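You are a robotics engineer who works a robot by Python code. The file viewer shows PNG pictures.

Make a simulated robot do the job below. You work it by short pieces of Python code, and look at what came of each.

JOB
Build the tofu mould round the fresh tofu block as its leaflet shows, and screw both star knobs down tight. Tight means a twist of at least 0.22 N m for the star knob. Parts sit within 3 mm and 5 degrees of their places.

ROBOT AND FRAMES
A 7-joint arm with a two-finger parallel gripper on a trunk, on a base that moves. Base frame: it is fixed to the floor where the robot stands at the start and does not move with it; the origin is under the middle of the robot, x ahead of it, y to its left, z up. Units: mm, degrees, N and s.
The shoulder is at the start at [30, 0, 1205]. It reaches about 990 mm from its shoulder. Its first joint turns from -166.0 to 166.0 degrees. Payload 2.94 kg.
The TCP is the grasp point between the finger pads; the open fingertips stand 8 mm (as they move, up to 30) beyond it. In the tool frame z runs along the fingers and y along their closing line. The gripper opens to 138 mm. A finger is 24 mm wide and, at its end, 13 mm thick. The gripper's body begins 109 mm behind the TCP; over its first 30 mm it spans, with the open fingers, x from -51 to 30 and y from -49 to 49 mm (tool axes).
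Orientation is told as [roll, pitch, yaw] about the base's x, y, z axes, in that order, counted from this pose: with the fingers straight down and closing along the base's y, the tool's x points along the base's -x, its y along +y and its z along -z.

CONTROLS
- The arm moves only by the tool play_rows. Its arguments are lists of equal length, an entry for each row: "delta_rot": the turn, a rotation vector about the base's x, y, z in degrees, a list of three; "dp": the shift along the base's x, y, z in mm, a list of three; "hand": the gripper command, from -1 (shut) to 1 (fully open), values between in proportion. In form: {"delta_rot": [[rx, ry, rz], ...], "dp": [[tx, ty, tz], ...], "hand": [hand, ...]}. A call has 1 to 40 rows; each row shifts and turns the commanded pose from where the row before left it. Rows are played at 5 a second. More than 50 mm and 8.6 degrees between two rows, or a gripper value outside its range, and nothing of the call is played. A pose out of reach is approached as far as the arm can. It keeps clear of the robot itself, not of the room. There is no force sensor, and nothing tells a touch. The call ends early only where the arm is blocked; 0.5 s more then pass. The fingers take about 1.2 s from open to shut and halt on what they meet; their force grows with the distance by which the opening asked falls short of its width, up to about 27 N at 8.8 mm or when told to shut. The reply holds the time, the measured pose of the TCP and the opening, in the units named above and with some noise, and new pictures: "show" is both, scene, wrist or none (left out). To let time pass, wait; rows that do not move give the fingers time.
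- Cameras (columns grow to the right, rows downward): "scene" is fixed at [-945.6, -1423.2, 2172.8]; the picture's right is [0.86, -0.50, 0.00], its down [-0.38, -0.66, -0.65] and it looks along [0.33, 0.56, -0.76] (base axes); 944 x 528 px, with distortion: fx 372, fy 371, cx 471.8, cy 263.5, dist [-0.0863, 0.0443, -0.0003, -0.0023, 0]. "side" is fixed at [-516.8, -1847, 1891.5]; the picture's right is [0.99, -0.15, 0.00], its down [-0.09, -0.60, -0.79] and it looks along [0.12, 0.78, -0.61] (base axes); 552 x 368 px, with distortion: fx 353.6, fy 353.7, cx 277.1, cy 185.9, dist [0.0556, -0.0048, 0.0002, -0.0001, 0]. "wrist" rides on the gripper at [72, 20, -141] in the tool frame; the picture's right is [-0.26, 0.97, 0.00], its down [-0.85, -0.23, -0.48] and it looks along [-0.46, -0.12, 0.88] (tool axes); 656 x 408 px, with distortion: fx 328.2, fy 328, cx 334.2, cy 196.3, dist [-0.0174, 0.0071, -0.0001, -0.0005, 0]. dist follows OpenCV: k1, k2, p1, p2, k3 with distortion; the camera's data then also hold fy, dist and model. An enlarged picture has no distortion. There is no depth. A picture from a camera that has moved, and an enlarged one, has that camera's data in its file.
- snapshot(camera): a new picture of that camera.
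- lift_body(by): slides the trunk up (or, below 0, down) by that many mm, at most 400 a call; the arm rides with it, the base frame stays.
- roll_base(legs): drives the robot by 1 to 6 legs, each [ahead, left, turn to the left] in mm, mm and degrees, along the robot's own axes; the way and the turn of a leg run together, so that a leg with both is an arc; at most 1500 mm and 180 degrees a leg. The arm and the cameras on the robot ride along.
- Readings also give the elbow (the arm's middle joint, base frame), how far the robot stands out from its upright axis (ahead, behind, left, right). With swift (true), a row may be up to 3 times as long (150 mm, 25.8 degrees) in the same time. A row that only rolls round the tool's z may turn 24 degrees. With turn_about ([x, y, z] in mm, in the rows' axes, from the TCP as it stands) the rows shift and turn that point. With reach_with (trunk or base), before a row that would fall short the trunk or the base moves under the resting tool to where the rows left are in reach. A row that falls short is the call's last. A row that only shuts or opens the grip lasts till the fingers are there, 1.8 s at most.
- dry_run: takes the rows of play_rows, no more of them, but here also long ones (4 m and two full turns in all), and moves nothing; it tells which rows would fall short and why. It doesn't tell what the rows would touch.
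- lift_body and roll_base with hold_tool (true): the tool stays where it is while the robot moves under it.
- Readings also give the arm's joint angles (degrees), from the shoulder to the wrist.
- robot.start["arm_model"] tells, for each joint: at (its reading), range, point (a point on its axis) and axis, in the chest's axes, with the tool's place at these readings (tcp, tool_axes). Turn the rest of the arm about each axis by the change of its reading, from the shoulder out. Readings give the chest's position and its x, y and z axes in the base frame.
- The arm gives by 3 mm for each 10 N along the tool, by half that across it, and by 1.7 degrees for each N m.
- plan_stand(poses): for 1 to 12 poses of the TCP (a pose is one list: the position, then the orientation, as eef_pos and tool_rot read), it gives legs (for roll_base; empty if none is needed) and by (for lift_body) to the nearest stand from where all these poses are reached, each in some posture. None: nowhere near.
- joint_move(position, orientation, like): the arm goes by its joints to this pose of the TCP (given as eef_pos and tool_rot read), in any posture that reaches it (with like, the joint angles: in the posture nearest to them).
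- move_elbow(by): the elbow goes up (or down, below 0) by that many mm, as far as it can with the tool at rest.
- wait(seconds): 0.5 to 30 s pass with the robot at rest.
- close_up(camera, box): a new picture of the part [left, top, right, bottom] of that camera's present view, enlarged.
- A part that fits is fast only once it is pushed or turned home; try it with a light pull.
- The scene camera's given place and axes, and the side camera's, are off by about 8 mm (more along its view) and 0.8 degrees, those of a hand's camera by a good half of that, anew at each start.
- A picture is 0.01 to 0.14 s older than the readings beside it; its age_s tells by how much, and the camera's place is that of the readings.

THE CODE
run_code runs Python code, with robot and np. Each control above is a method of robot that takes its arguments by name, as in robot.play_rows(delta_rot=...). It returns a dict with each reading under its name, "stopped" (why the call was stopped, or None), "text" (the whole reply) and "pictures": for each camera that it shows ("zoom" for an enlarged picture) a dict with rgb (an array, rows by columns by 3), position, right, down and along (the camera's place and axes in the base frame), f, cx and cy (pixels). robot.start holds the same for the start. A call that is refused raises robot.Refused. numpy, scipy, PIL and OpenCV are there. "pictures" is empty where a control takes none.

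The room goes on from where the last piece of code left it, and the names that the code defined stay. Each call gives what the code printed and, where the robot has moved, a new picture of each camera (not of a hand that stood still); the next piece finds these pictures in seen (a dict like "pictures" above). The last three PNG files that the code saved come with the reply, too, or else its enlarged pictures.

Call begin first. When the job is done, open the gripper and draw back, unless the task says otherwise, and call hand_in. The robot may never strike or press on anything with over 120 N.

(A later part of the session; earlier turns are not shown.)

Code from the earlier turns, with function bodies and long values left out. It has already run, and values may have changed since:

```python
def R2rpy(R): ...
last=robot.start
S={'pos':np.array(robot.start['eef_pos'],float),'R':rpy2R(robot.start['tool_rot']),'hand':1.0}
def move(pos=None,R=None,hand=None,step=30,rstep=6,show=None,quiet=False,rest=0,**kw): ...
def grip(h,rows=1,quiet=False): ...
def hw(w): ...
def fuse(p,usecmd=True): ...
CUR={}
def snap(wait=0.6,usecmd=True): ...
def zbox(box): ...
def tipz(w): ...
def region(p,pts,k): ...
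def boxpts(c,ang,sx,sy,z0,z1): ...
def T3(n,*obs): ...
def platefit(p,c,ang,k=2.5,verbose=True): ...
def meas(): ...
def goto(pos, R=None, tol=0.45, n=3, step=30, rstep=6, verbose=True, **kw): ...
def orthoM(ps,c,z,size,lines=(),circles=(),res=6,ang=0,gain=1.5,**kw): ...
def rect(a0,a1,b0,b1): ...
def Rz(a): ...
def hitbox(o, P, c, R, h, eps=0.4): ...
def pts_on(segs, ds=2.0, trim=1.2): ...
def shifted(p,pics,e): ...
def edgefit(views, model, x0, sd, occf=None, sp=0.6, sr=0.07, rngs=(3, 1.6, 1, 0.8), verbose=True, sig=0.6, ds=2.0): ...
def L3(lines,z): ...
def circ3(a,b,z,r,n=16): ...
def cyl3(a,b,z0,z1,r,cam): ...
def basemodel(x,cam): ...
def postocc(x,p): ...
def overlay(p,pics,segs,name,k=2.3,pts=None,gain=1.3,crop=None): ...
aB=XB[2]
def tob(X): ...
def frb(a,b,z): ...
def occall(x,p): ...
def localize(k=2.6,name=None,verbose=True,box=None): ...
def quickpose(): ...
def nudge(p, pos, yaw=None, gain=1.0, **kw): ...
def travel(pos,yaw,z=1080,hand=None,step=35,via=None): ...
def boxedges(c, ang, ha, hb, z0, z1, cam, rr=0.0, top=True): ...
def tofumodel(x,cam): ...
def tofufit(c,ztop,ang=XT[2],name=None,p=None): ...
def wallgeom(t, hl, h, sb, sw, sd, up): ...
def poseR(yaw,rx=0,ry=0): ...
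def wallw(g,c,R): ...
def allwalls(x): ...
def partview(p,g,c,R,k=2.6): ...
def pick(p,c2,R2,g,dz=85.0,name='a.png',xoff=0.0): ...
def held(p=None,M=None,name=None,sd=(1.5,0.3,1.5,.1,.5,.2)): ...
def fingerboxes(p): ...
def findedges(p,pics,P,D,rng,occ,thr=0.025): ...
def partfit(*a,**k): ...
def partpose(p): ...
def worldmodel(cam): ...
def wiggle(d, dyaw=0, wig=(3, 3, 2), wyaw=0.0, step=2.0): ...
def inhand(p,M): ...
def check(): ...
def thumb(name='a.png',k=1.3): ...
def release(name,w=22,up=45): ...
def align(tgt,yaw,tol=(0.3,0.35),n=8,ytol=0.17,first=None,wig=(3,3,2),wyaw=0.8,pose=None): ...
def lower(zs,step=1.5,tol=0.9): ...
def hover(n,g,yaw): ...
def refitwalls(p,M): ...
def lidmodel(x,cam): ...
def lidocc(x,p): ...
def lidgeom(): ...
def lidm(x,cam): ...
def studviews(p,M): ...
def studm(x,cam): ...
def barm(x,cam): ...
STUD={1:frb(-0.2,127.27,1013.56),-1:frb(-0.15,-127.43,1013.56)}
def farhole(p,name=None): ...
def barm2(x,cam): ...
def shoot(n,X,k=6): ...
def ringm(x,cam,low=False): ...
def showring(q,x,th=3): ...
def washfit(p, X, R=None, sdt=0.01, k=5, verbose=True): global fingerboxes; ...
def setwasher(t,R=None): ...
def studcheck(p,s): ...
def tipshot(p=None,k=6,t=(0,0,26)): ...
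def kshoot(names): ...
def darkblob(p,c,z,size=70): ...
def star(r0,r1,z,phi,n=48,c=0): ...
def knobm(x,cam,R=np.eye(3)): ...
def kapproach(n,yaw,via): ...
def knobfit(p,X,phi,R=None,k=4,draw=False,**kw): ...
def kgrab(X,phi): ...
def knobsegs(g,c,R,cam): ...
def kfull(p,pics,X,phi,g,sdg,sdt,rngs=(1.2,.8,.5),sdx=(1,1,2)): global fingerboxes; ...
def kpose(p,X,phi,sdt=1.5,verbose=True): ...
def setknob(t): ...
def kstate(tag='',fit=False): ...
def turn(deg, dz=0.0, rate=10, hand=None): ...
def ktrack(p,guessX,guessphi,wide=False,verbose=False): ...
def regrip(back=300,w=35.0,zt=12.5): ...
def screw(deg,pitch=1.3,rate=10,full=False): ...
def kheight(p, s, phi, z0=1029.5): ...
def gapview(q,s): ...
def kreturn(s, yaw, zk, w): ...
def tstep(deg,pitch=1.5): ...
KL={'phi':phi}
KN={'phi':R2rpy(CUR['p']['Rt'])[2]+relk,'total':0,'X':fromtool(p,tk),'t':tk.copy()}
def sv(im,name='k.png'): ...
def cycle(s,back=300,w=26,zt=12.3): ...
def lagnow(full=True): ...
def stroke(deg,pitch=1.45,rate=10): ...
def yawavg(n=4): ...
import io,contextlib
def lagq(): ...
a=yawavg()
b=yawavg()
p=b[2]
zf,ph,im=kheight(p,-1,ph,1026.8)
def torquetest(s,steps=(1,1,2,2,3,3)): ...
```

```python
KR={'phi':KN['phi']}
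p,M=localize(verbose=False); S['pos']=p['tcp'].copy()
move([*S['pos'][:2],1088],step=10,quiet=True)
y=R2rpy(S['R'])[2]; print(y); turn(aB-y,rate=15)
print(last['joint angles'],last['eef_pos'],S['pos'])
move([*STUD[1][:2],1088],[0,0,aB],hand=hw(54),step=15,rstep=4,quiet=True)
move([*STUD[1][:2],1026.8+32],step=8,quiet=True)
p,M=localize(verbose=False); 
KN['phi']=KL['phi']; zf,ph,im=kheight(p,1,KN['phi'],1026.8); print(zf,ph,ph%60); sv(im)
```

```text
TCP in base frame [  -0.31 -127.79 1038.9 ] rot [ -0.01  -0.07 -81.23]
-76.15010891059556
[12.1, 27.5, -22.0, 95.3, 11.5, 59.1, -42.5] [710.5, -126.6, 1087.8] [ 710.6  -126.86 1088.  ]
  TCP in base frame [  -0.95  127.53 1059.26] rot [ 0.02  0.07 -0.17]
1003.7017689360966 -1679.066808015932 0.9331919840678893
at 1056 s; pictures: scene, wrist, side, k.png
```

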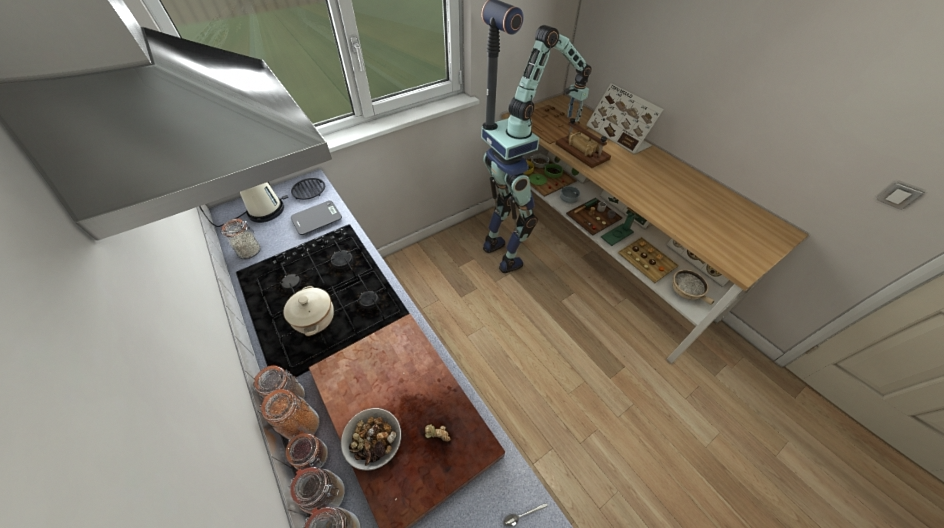

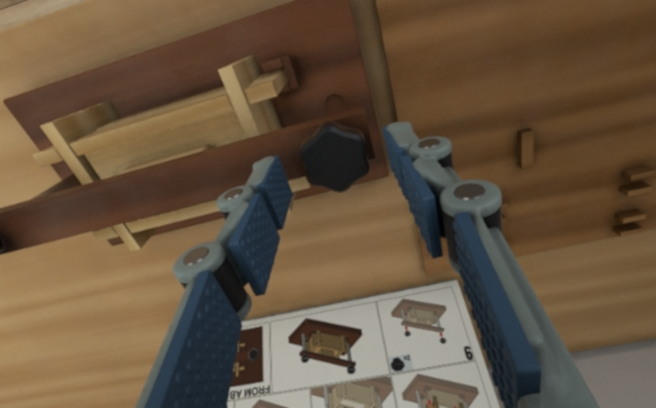

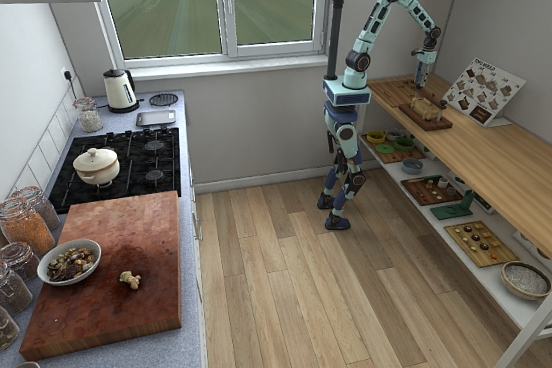

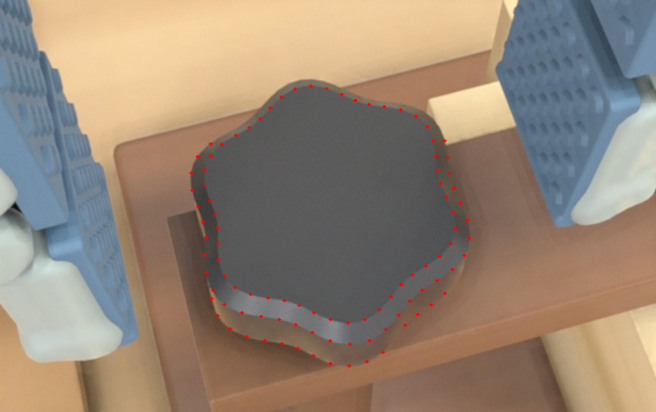

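```python
KN['phi']=ph
nudge(p,[*STUD[1][:2],1039.2],step=3)
turn(26,rate=10)
for k in range(5):
    p,M=localize(verbose=False); d=np.array([*STUD[1][:2],1039.2])-p['tcp']
    if np.abs(d[:2]).max()<0.4 and abs(d[2])<0.8: break
    wiggle(Rz(aB).T@d*[.7,.7,1],wig=(2,2,1))
torquetest(1,steps=(0.6,0.6,1))
```

```text
TCP in base frame [  -0.16  127.45 1038.33] rot [-0.15  0.17 25.63]
  TCP in base frame [  -0.16  127.49 1039.31] rot [-0.13  0.17 25.6 ]
free lag -0.10 enc -0.18 d [-0.15 -0.27 -0.29] phi -1678.92 foot 1003.42 j7 -34.3
closed lag -0.19 enc -0.38 w 33.0
  turned 0 lag 0.15 enc -0.08 -> 0.10 Nm knob moved 0.72 w 33.0
  turned 1 lag 0.03 enc -0.03 -> 0.08 Nm knob moved 1.41 w 33.0
  turned 2 lag 0.31 enc 0.17 -> 0.22 Nm knob moved 1.75 w 33.0
open lag -0.28 enc -0.38; spring 0.34 Nm knob moved 1.28 foot 1003.37
at 1076 s; pictures: scene, wrist, side, k.png
```

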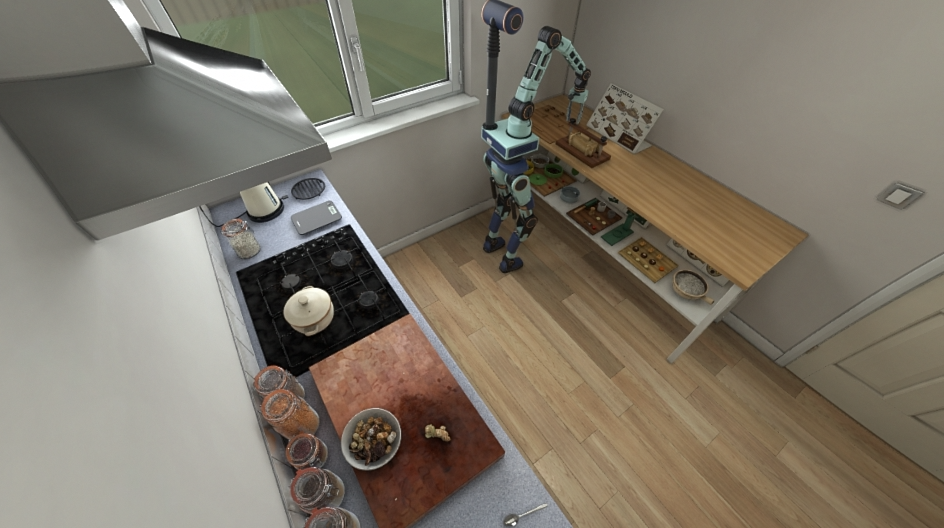

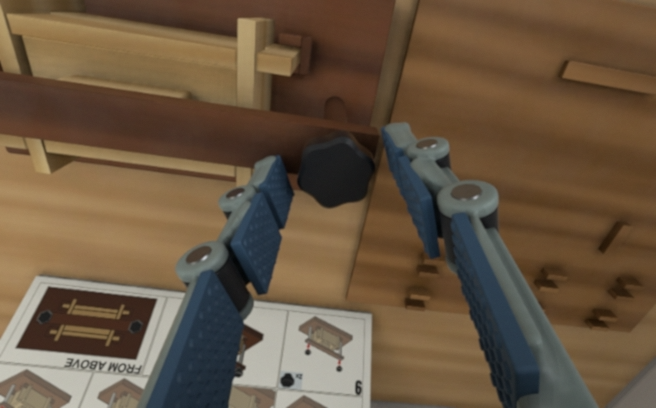

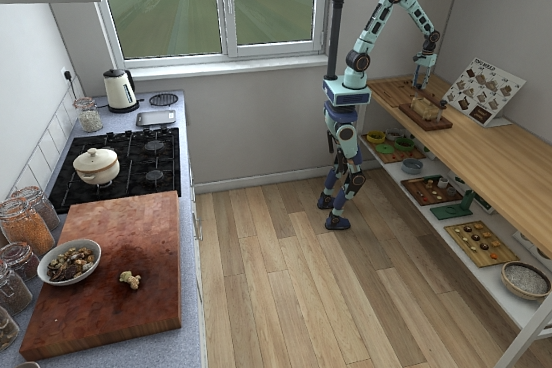

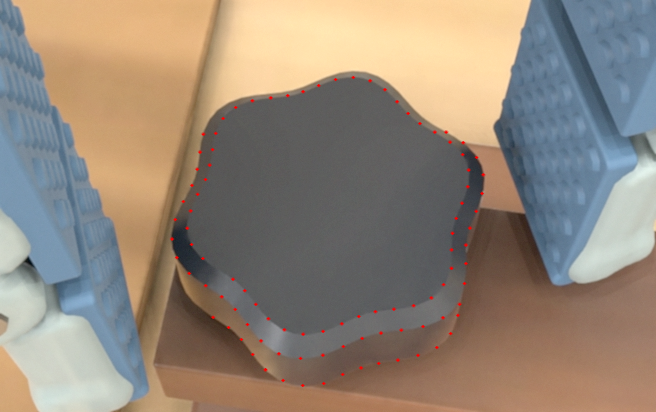

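```python
def topup(s,step=2.0,n=20,lim=0.5):
    with contextlib.redirect_stdout(io.StringIO()): p,M=localize(verbose=False)
    zf,ph,im=kheight(p,s,KN['phi'],1026.8); KN['phi']=ph
    t=((ph-R2rpy(p['Rt'])[2])%60-30)%60
    if t>45: t-=60
    turn(t+3,rate=10); turn(-3,rate=3)
    f=yawavg(2); p=f[2]; print('free lag %.2f enc %.2f'%f[:2],'d',np.array([*STUD[s][:2],1039.2])-p['tcp'],'phi %.2f foot %.2f'%(ph,zf),'j7',last['joint angles'][6])
    grip(hw(42),2,quiet=True); grip(hw(20),3,quiet=True); tot=0
    for k in range(n):
        turn(-step,0,rate=2); tot+=step; g=yawavg(1); p=g[2]
        X,ph2,R,im=ktrack(p,[*STUD[s][:2],1026.9],KN['phi']-step*0.7); T=((g[0]-f[0])+(g[1]-f[1]))/2/1.7
        print('  turned %.1f lag %.2f enc %.2f -> %.2f Nm'%(tot,g[0],g[1],T),'knob moved %.2f'%(ph-ph2),'w',last['grip_width']); KN['phi']=ph2
        if T>lim or last['grip_width']>34: break
    grip(hw(52),3,quiet=True); b=yawavg(3); p=b[2]
    zf,ph2,im=kheight(p,s,KN['phi'],1026.8); KN['phi']=ph2
    print('open lag %.2f enc %.2f; spring %.2f Nm'%(b[0],b[1],((g[0]-b[0])+(g[1]-b[1]))/2/1.7),'knob moved %.2f foot %.2f'%(ph-ph2,zf)); sv(im)
topup(1)
```

```text
free lag -0.11 enc -0.27 d [-0.36 -0.01 -0.13] phi -1680.22 foot 1003.36 j7 -33.1
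  turned 2.0 lag 0.42 enc 0.33 -> 0.33 Nm knob moved 1.31 w 32.7
  turned 4.0 lag 0.55 enc 0.53 -> 0.43 Nm knob moved 3.22 w 32.7
  turned 6.0 lag 0.69 enc 0.53 -> 0.47 Nm knob moved 4.69 w 32.7
  turned 8.0 lag 0.59 enc 0.43 -> 0.41 Nm knob moved 6.61 w 33.2
  turned 10.0 lag 0.76 enc 0.73 -> 0.55 Nm knob moved 8.26 w 33.2
open lag -0.29 enc -0.47; spring 0.66 Nm knob moved 8.21 foot 1003.55
at 1089 s; pictures: scene, wrist, side, k.png
```

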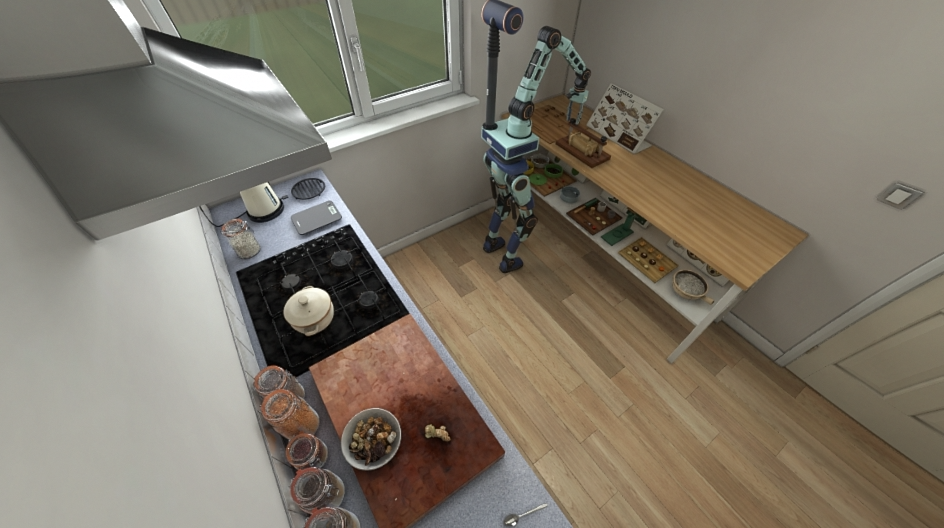

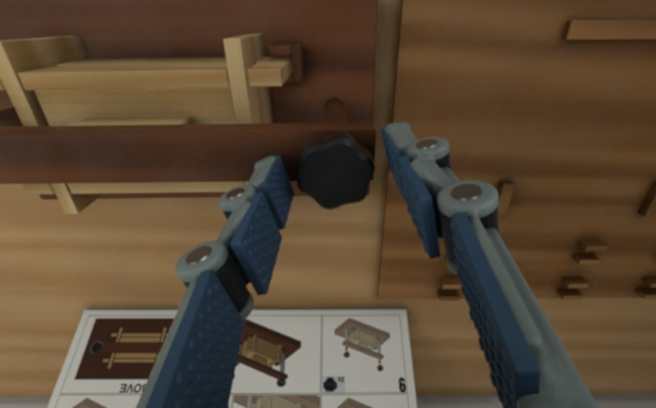

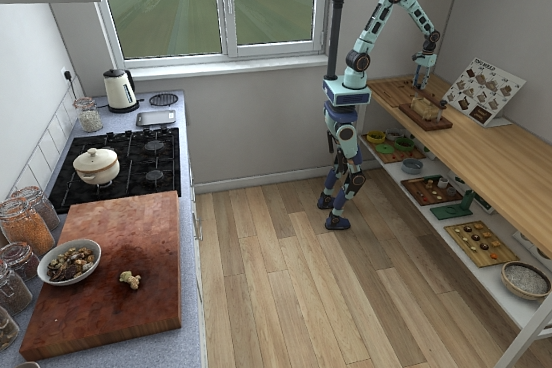

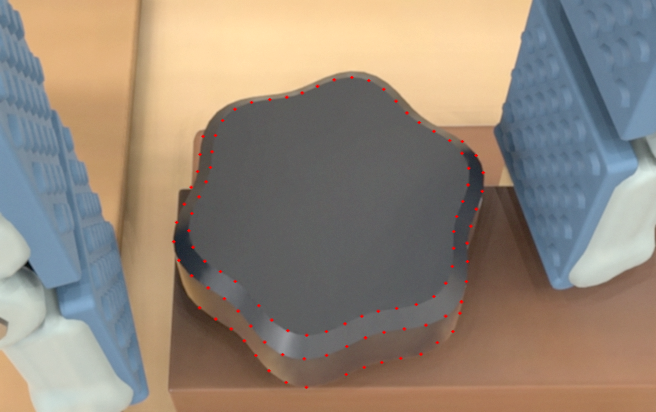

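```python
torquetest(1,steps=(0.6,0.6,0.8))
KL['phi']=KN['phi']
p,M=localize(verbose=False); S['pos']=p['tcp'].copy()
move([*S['pos'][:2],1100],step=10,quiet=True)
print(last['eef_pos'],last['tool_rot'],last['joint angles'])
```

```text
free lag -0.13 enc -0.29 d [ 0.17  0.05 -0.39] phi -1688.40 foot 1003.55 j7 -25.3
closed lag -0.17 enc -0.29 w 32.9
  turned 0 lag 0.26 enc 0.11 -> 0.23 Nm knob moved 0.49 w 32.9
  turned 1 lag 0.61 enc 0.36 -> 0.41 Nm knob moved 0.60 w 32.9
  turned 2 lag 1.03 enc 0.91 -> 0.69 Nm knob moved 0.38 w 32.9
open lag 0.00 enc -0.19; spring 0.63 Nm knob moved 0.06 foot 1003.62
  TCP in base frame [   0.05  127.47 1039.77] rot [ 0.03  0.07 15.08]
[690.1, 126.3, 1099.4] [0.0, 0.1, 19.7] [-12.5, 13.8, -12.8, 111.8, 3.5, 54.8, -21.8]
at 1105 s; pictures: scene, wrist, side, k.png
```

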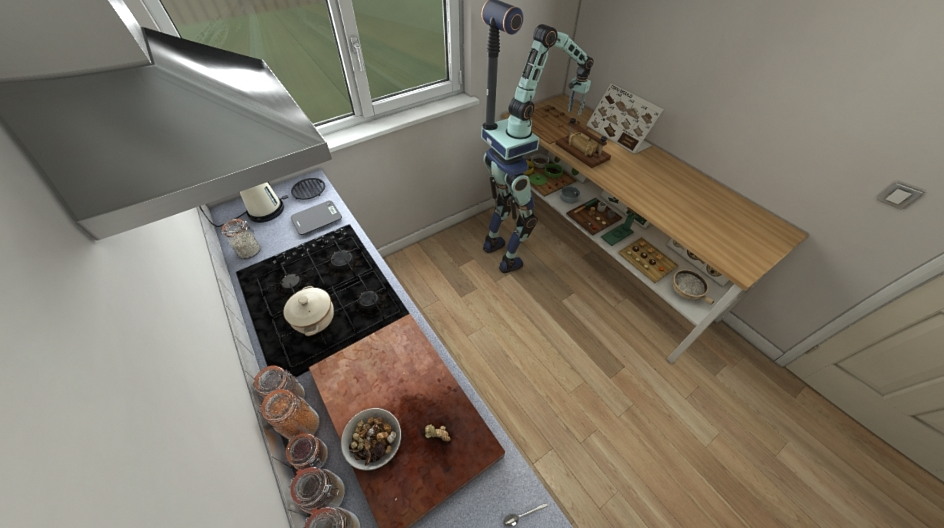

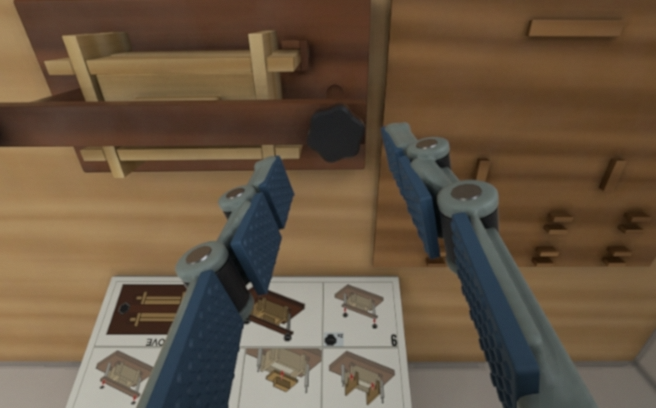

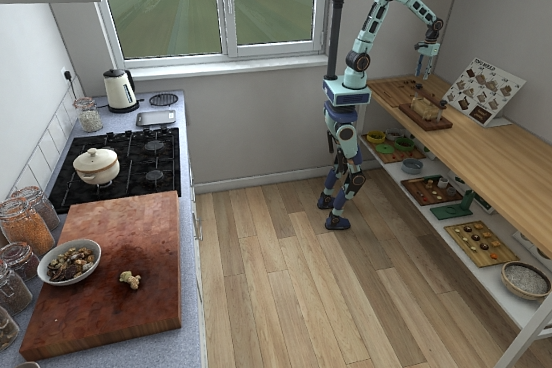

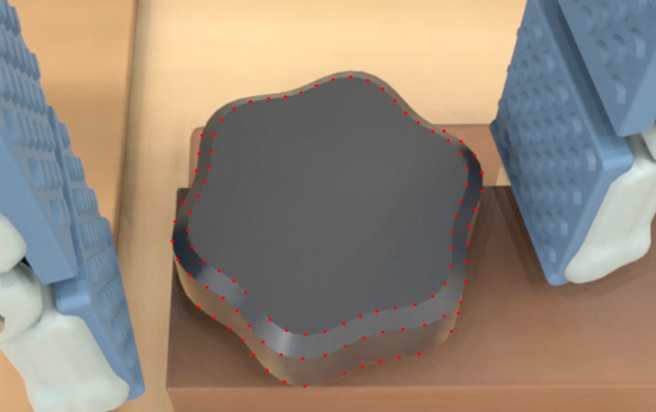

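```python
move(frb(10,0,1125),[0,0,aB+15],hand=1.0,step=20,rstep=4,quiet=True)
p,M=localize(name='final_model.png')
for s,ph in((1,KL['phi']),(-1,KR['phi'])):
    try:
        zf,ph2,im=kheight(p,s,ph,1026.8); print(s,'foot %.2f'%zf,'turned since %.2f'%(ph-ph2))
    except Exception as e: print(e)
r=robot.close_up(camera='wrist',box=[130,0,530,249]); sv(r['pictures']['zoom']['rgb'],'f1.png')
r=robot.close_up(camera='side',box=[385,55,525,148]); sv(r['pictures']['zoom']['rgb'],'f2.png')
```

```text
fit n 752 med 0.13 x [] sd []
  view corr [[ 0.08 -0.06  0.08  1.14  0.62 -0.25]] sd [0.05 0.05 0.02 0.16 0.18 0.16]
  TCP in base frame [  10.07   -0.37 1125.16] rot [ 0.01  0.03 15.11]
1 foot 1002.97 turned since -0.03
-1 foot 1003.31 turned since -0.05
at 1108 s; pictures: scene, wrist, side, final_model.png, f1.png, f2.png
```

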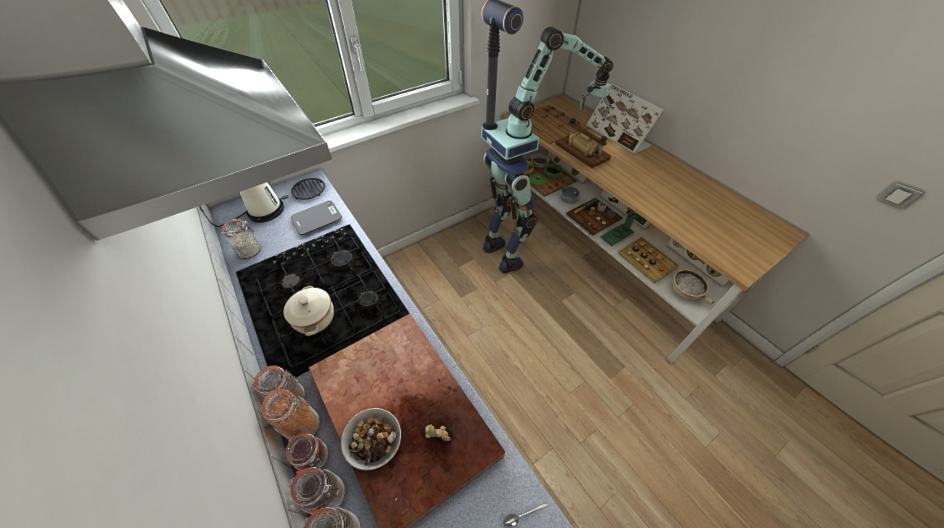

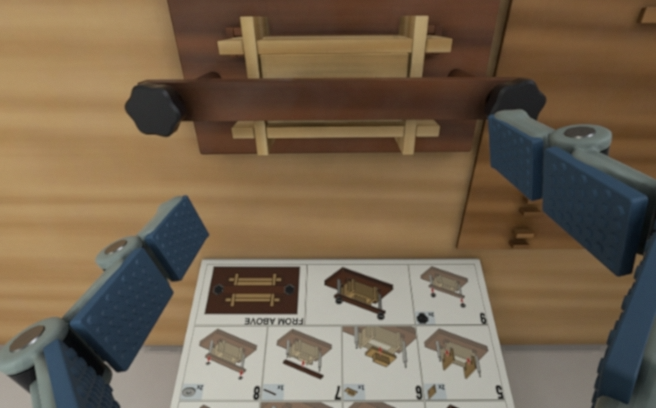

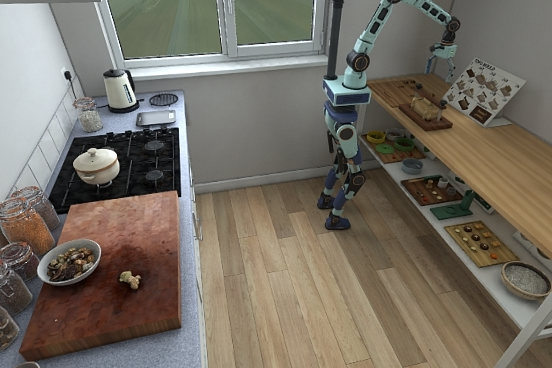

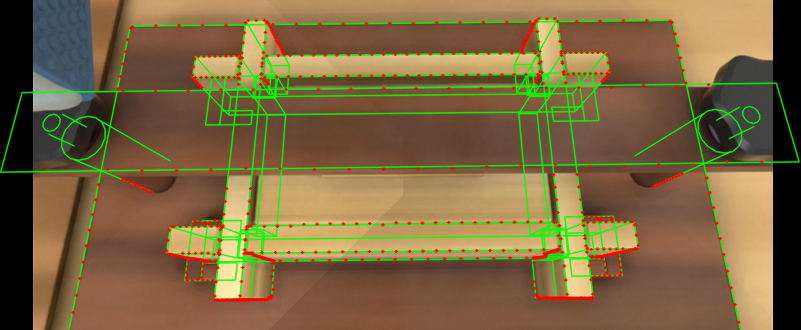

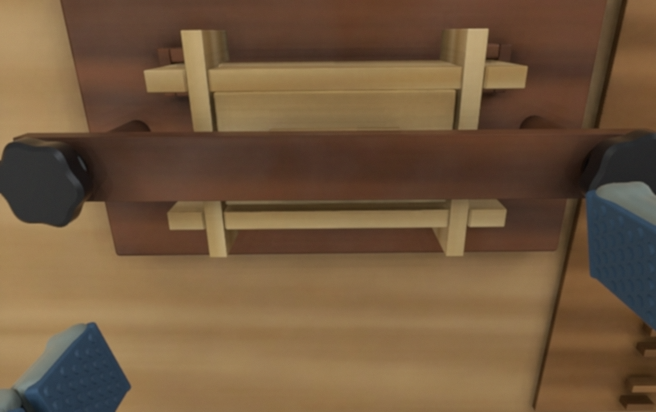

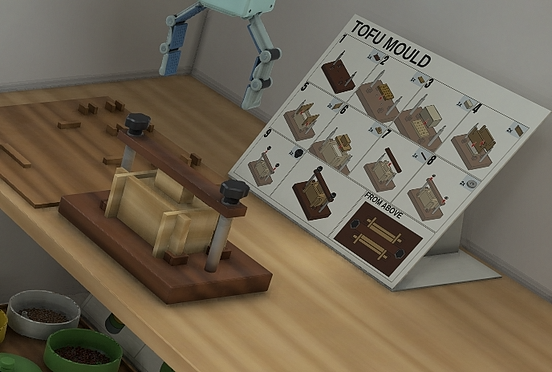

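```python
move([640,20,1160],step=20,quiet=True)
robot.wait(seconds=2)
r=robot.close_up(camera='side',box=[365,40,525,147]); sv(r['pictures']['zoom']['rgb'],'f2.png')
print(r['eef_pos'],r['grip_width'])
```

```text
Traceback (most recent call last):
  File "code123", line 4, in <module>
    print(r['eef_pos'],r['grip_width'])
          ~^^^^^^^^^^^
KeyError: 'eef_pos'
at 1111 s; pictures: scene, wrist, side, f2.png
```

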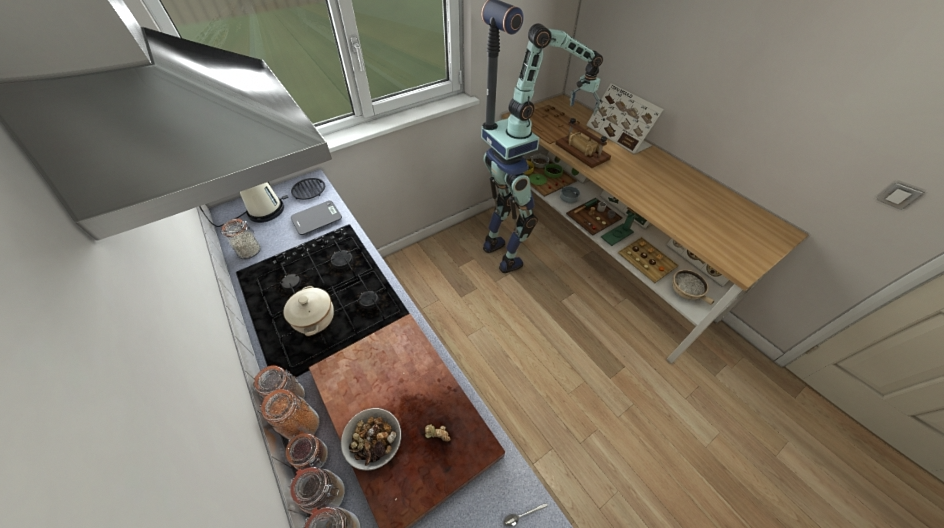

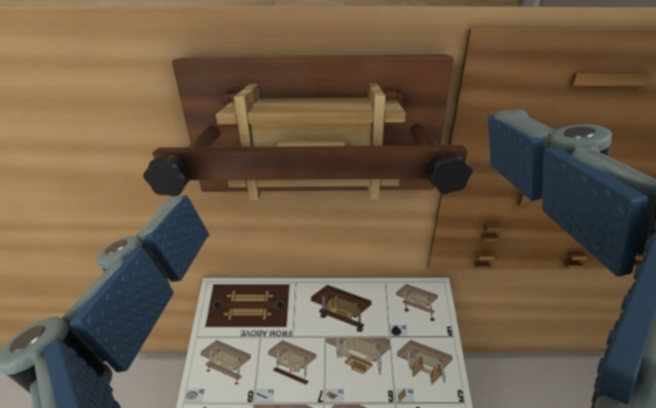

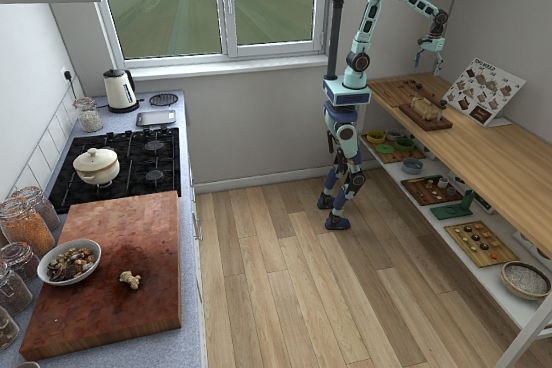

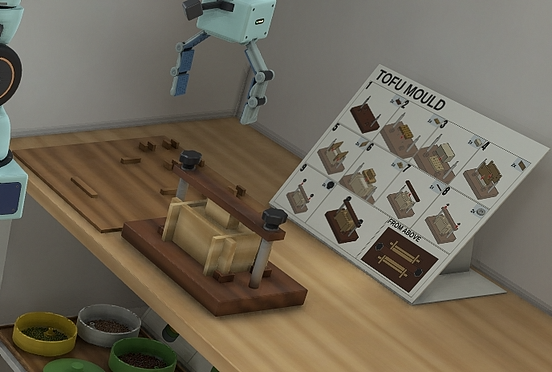

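Request:
hand_in()

```text
Handed in.
```

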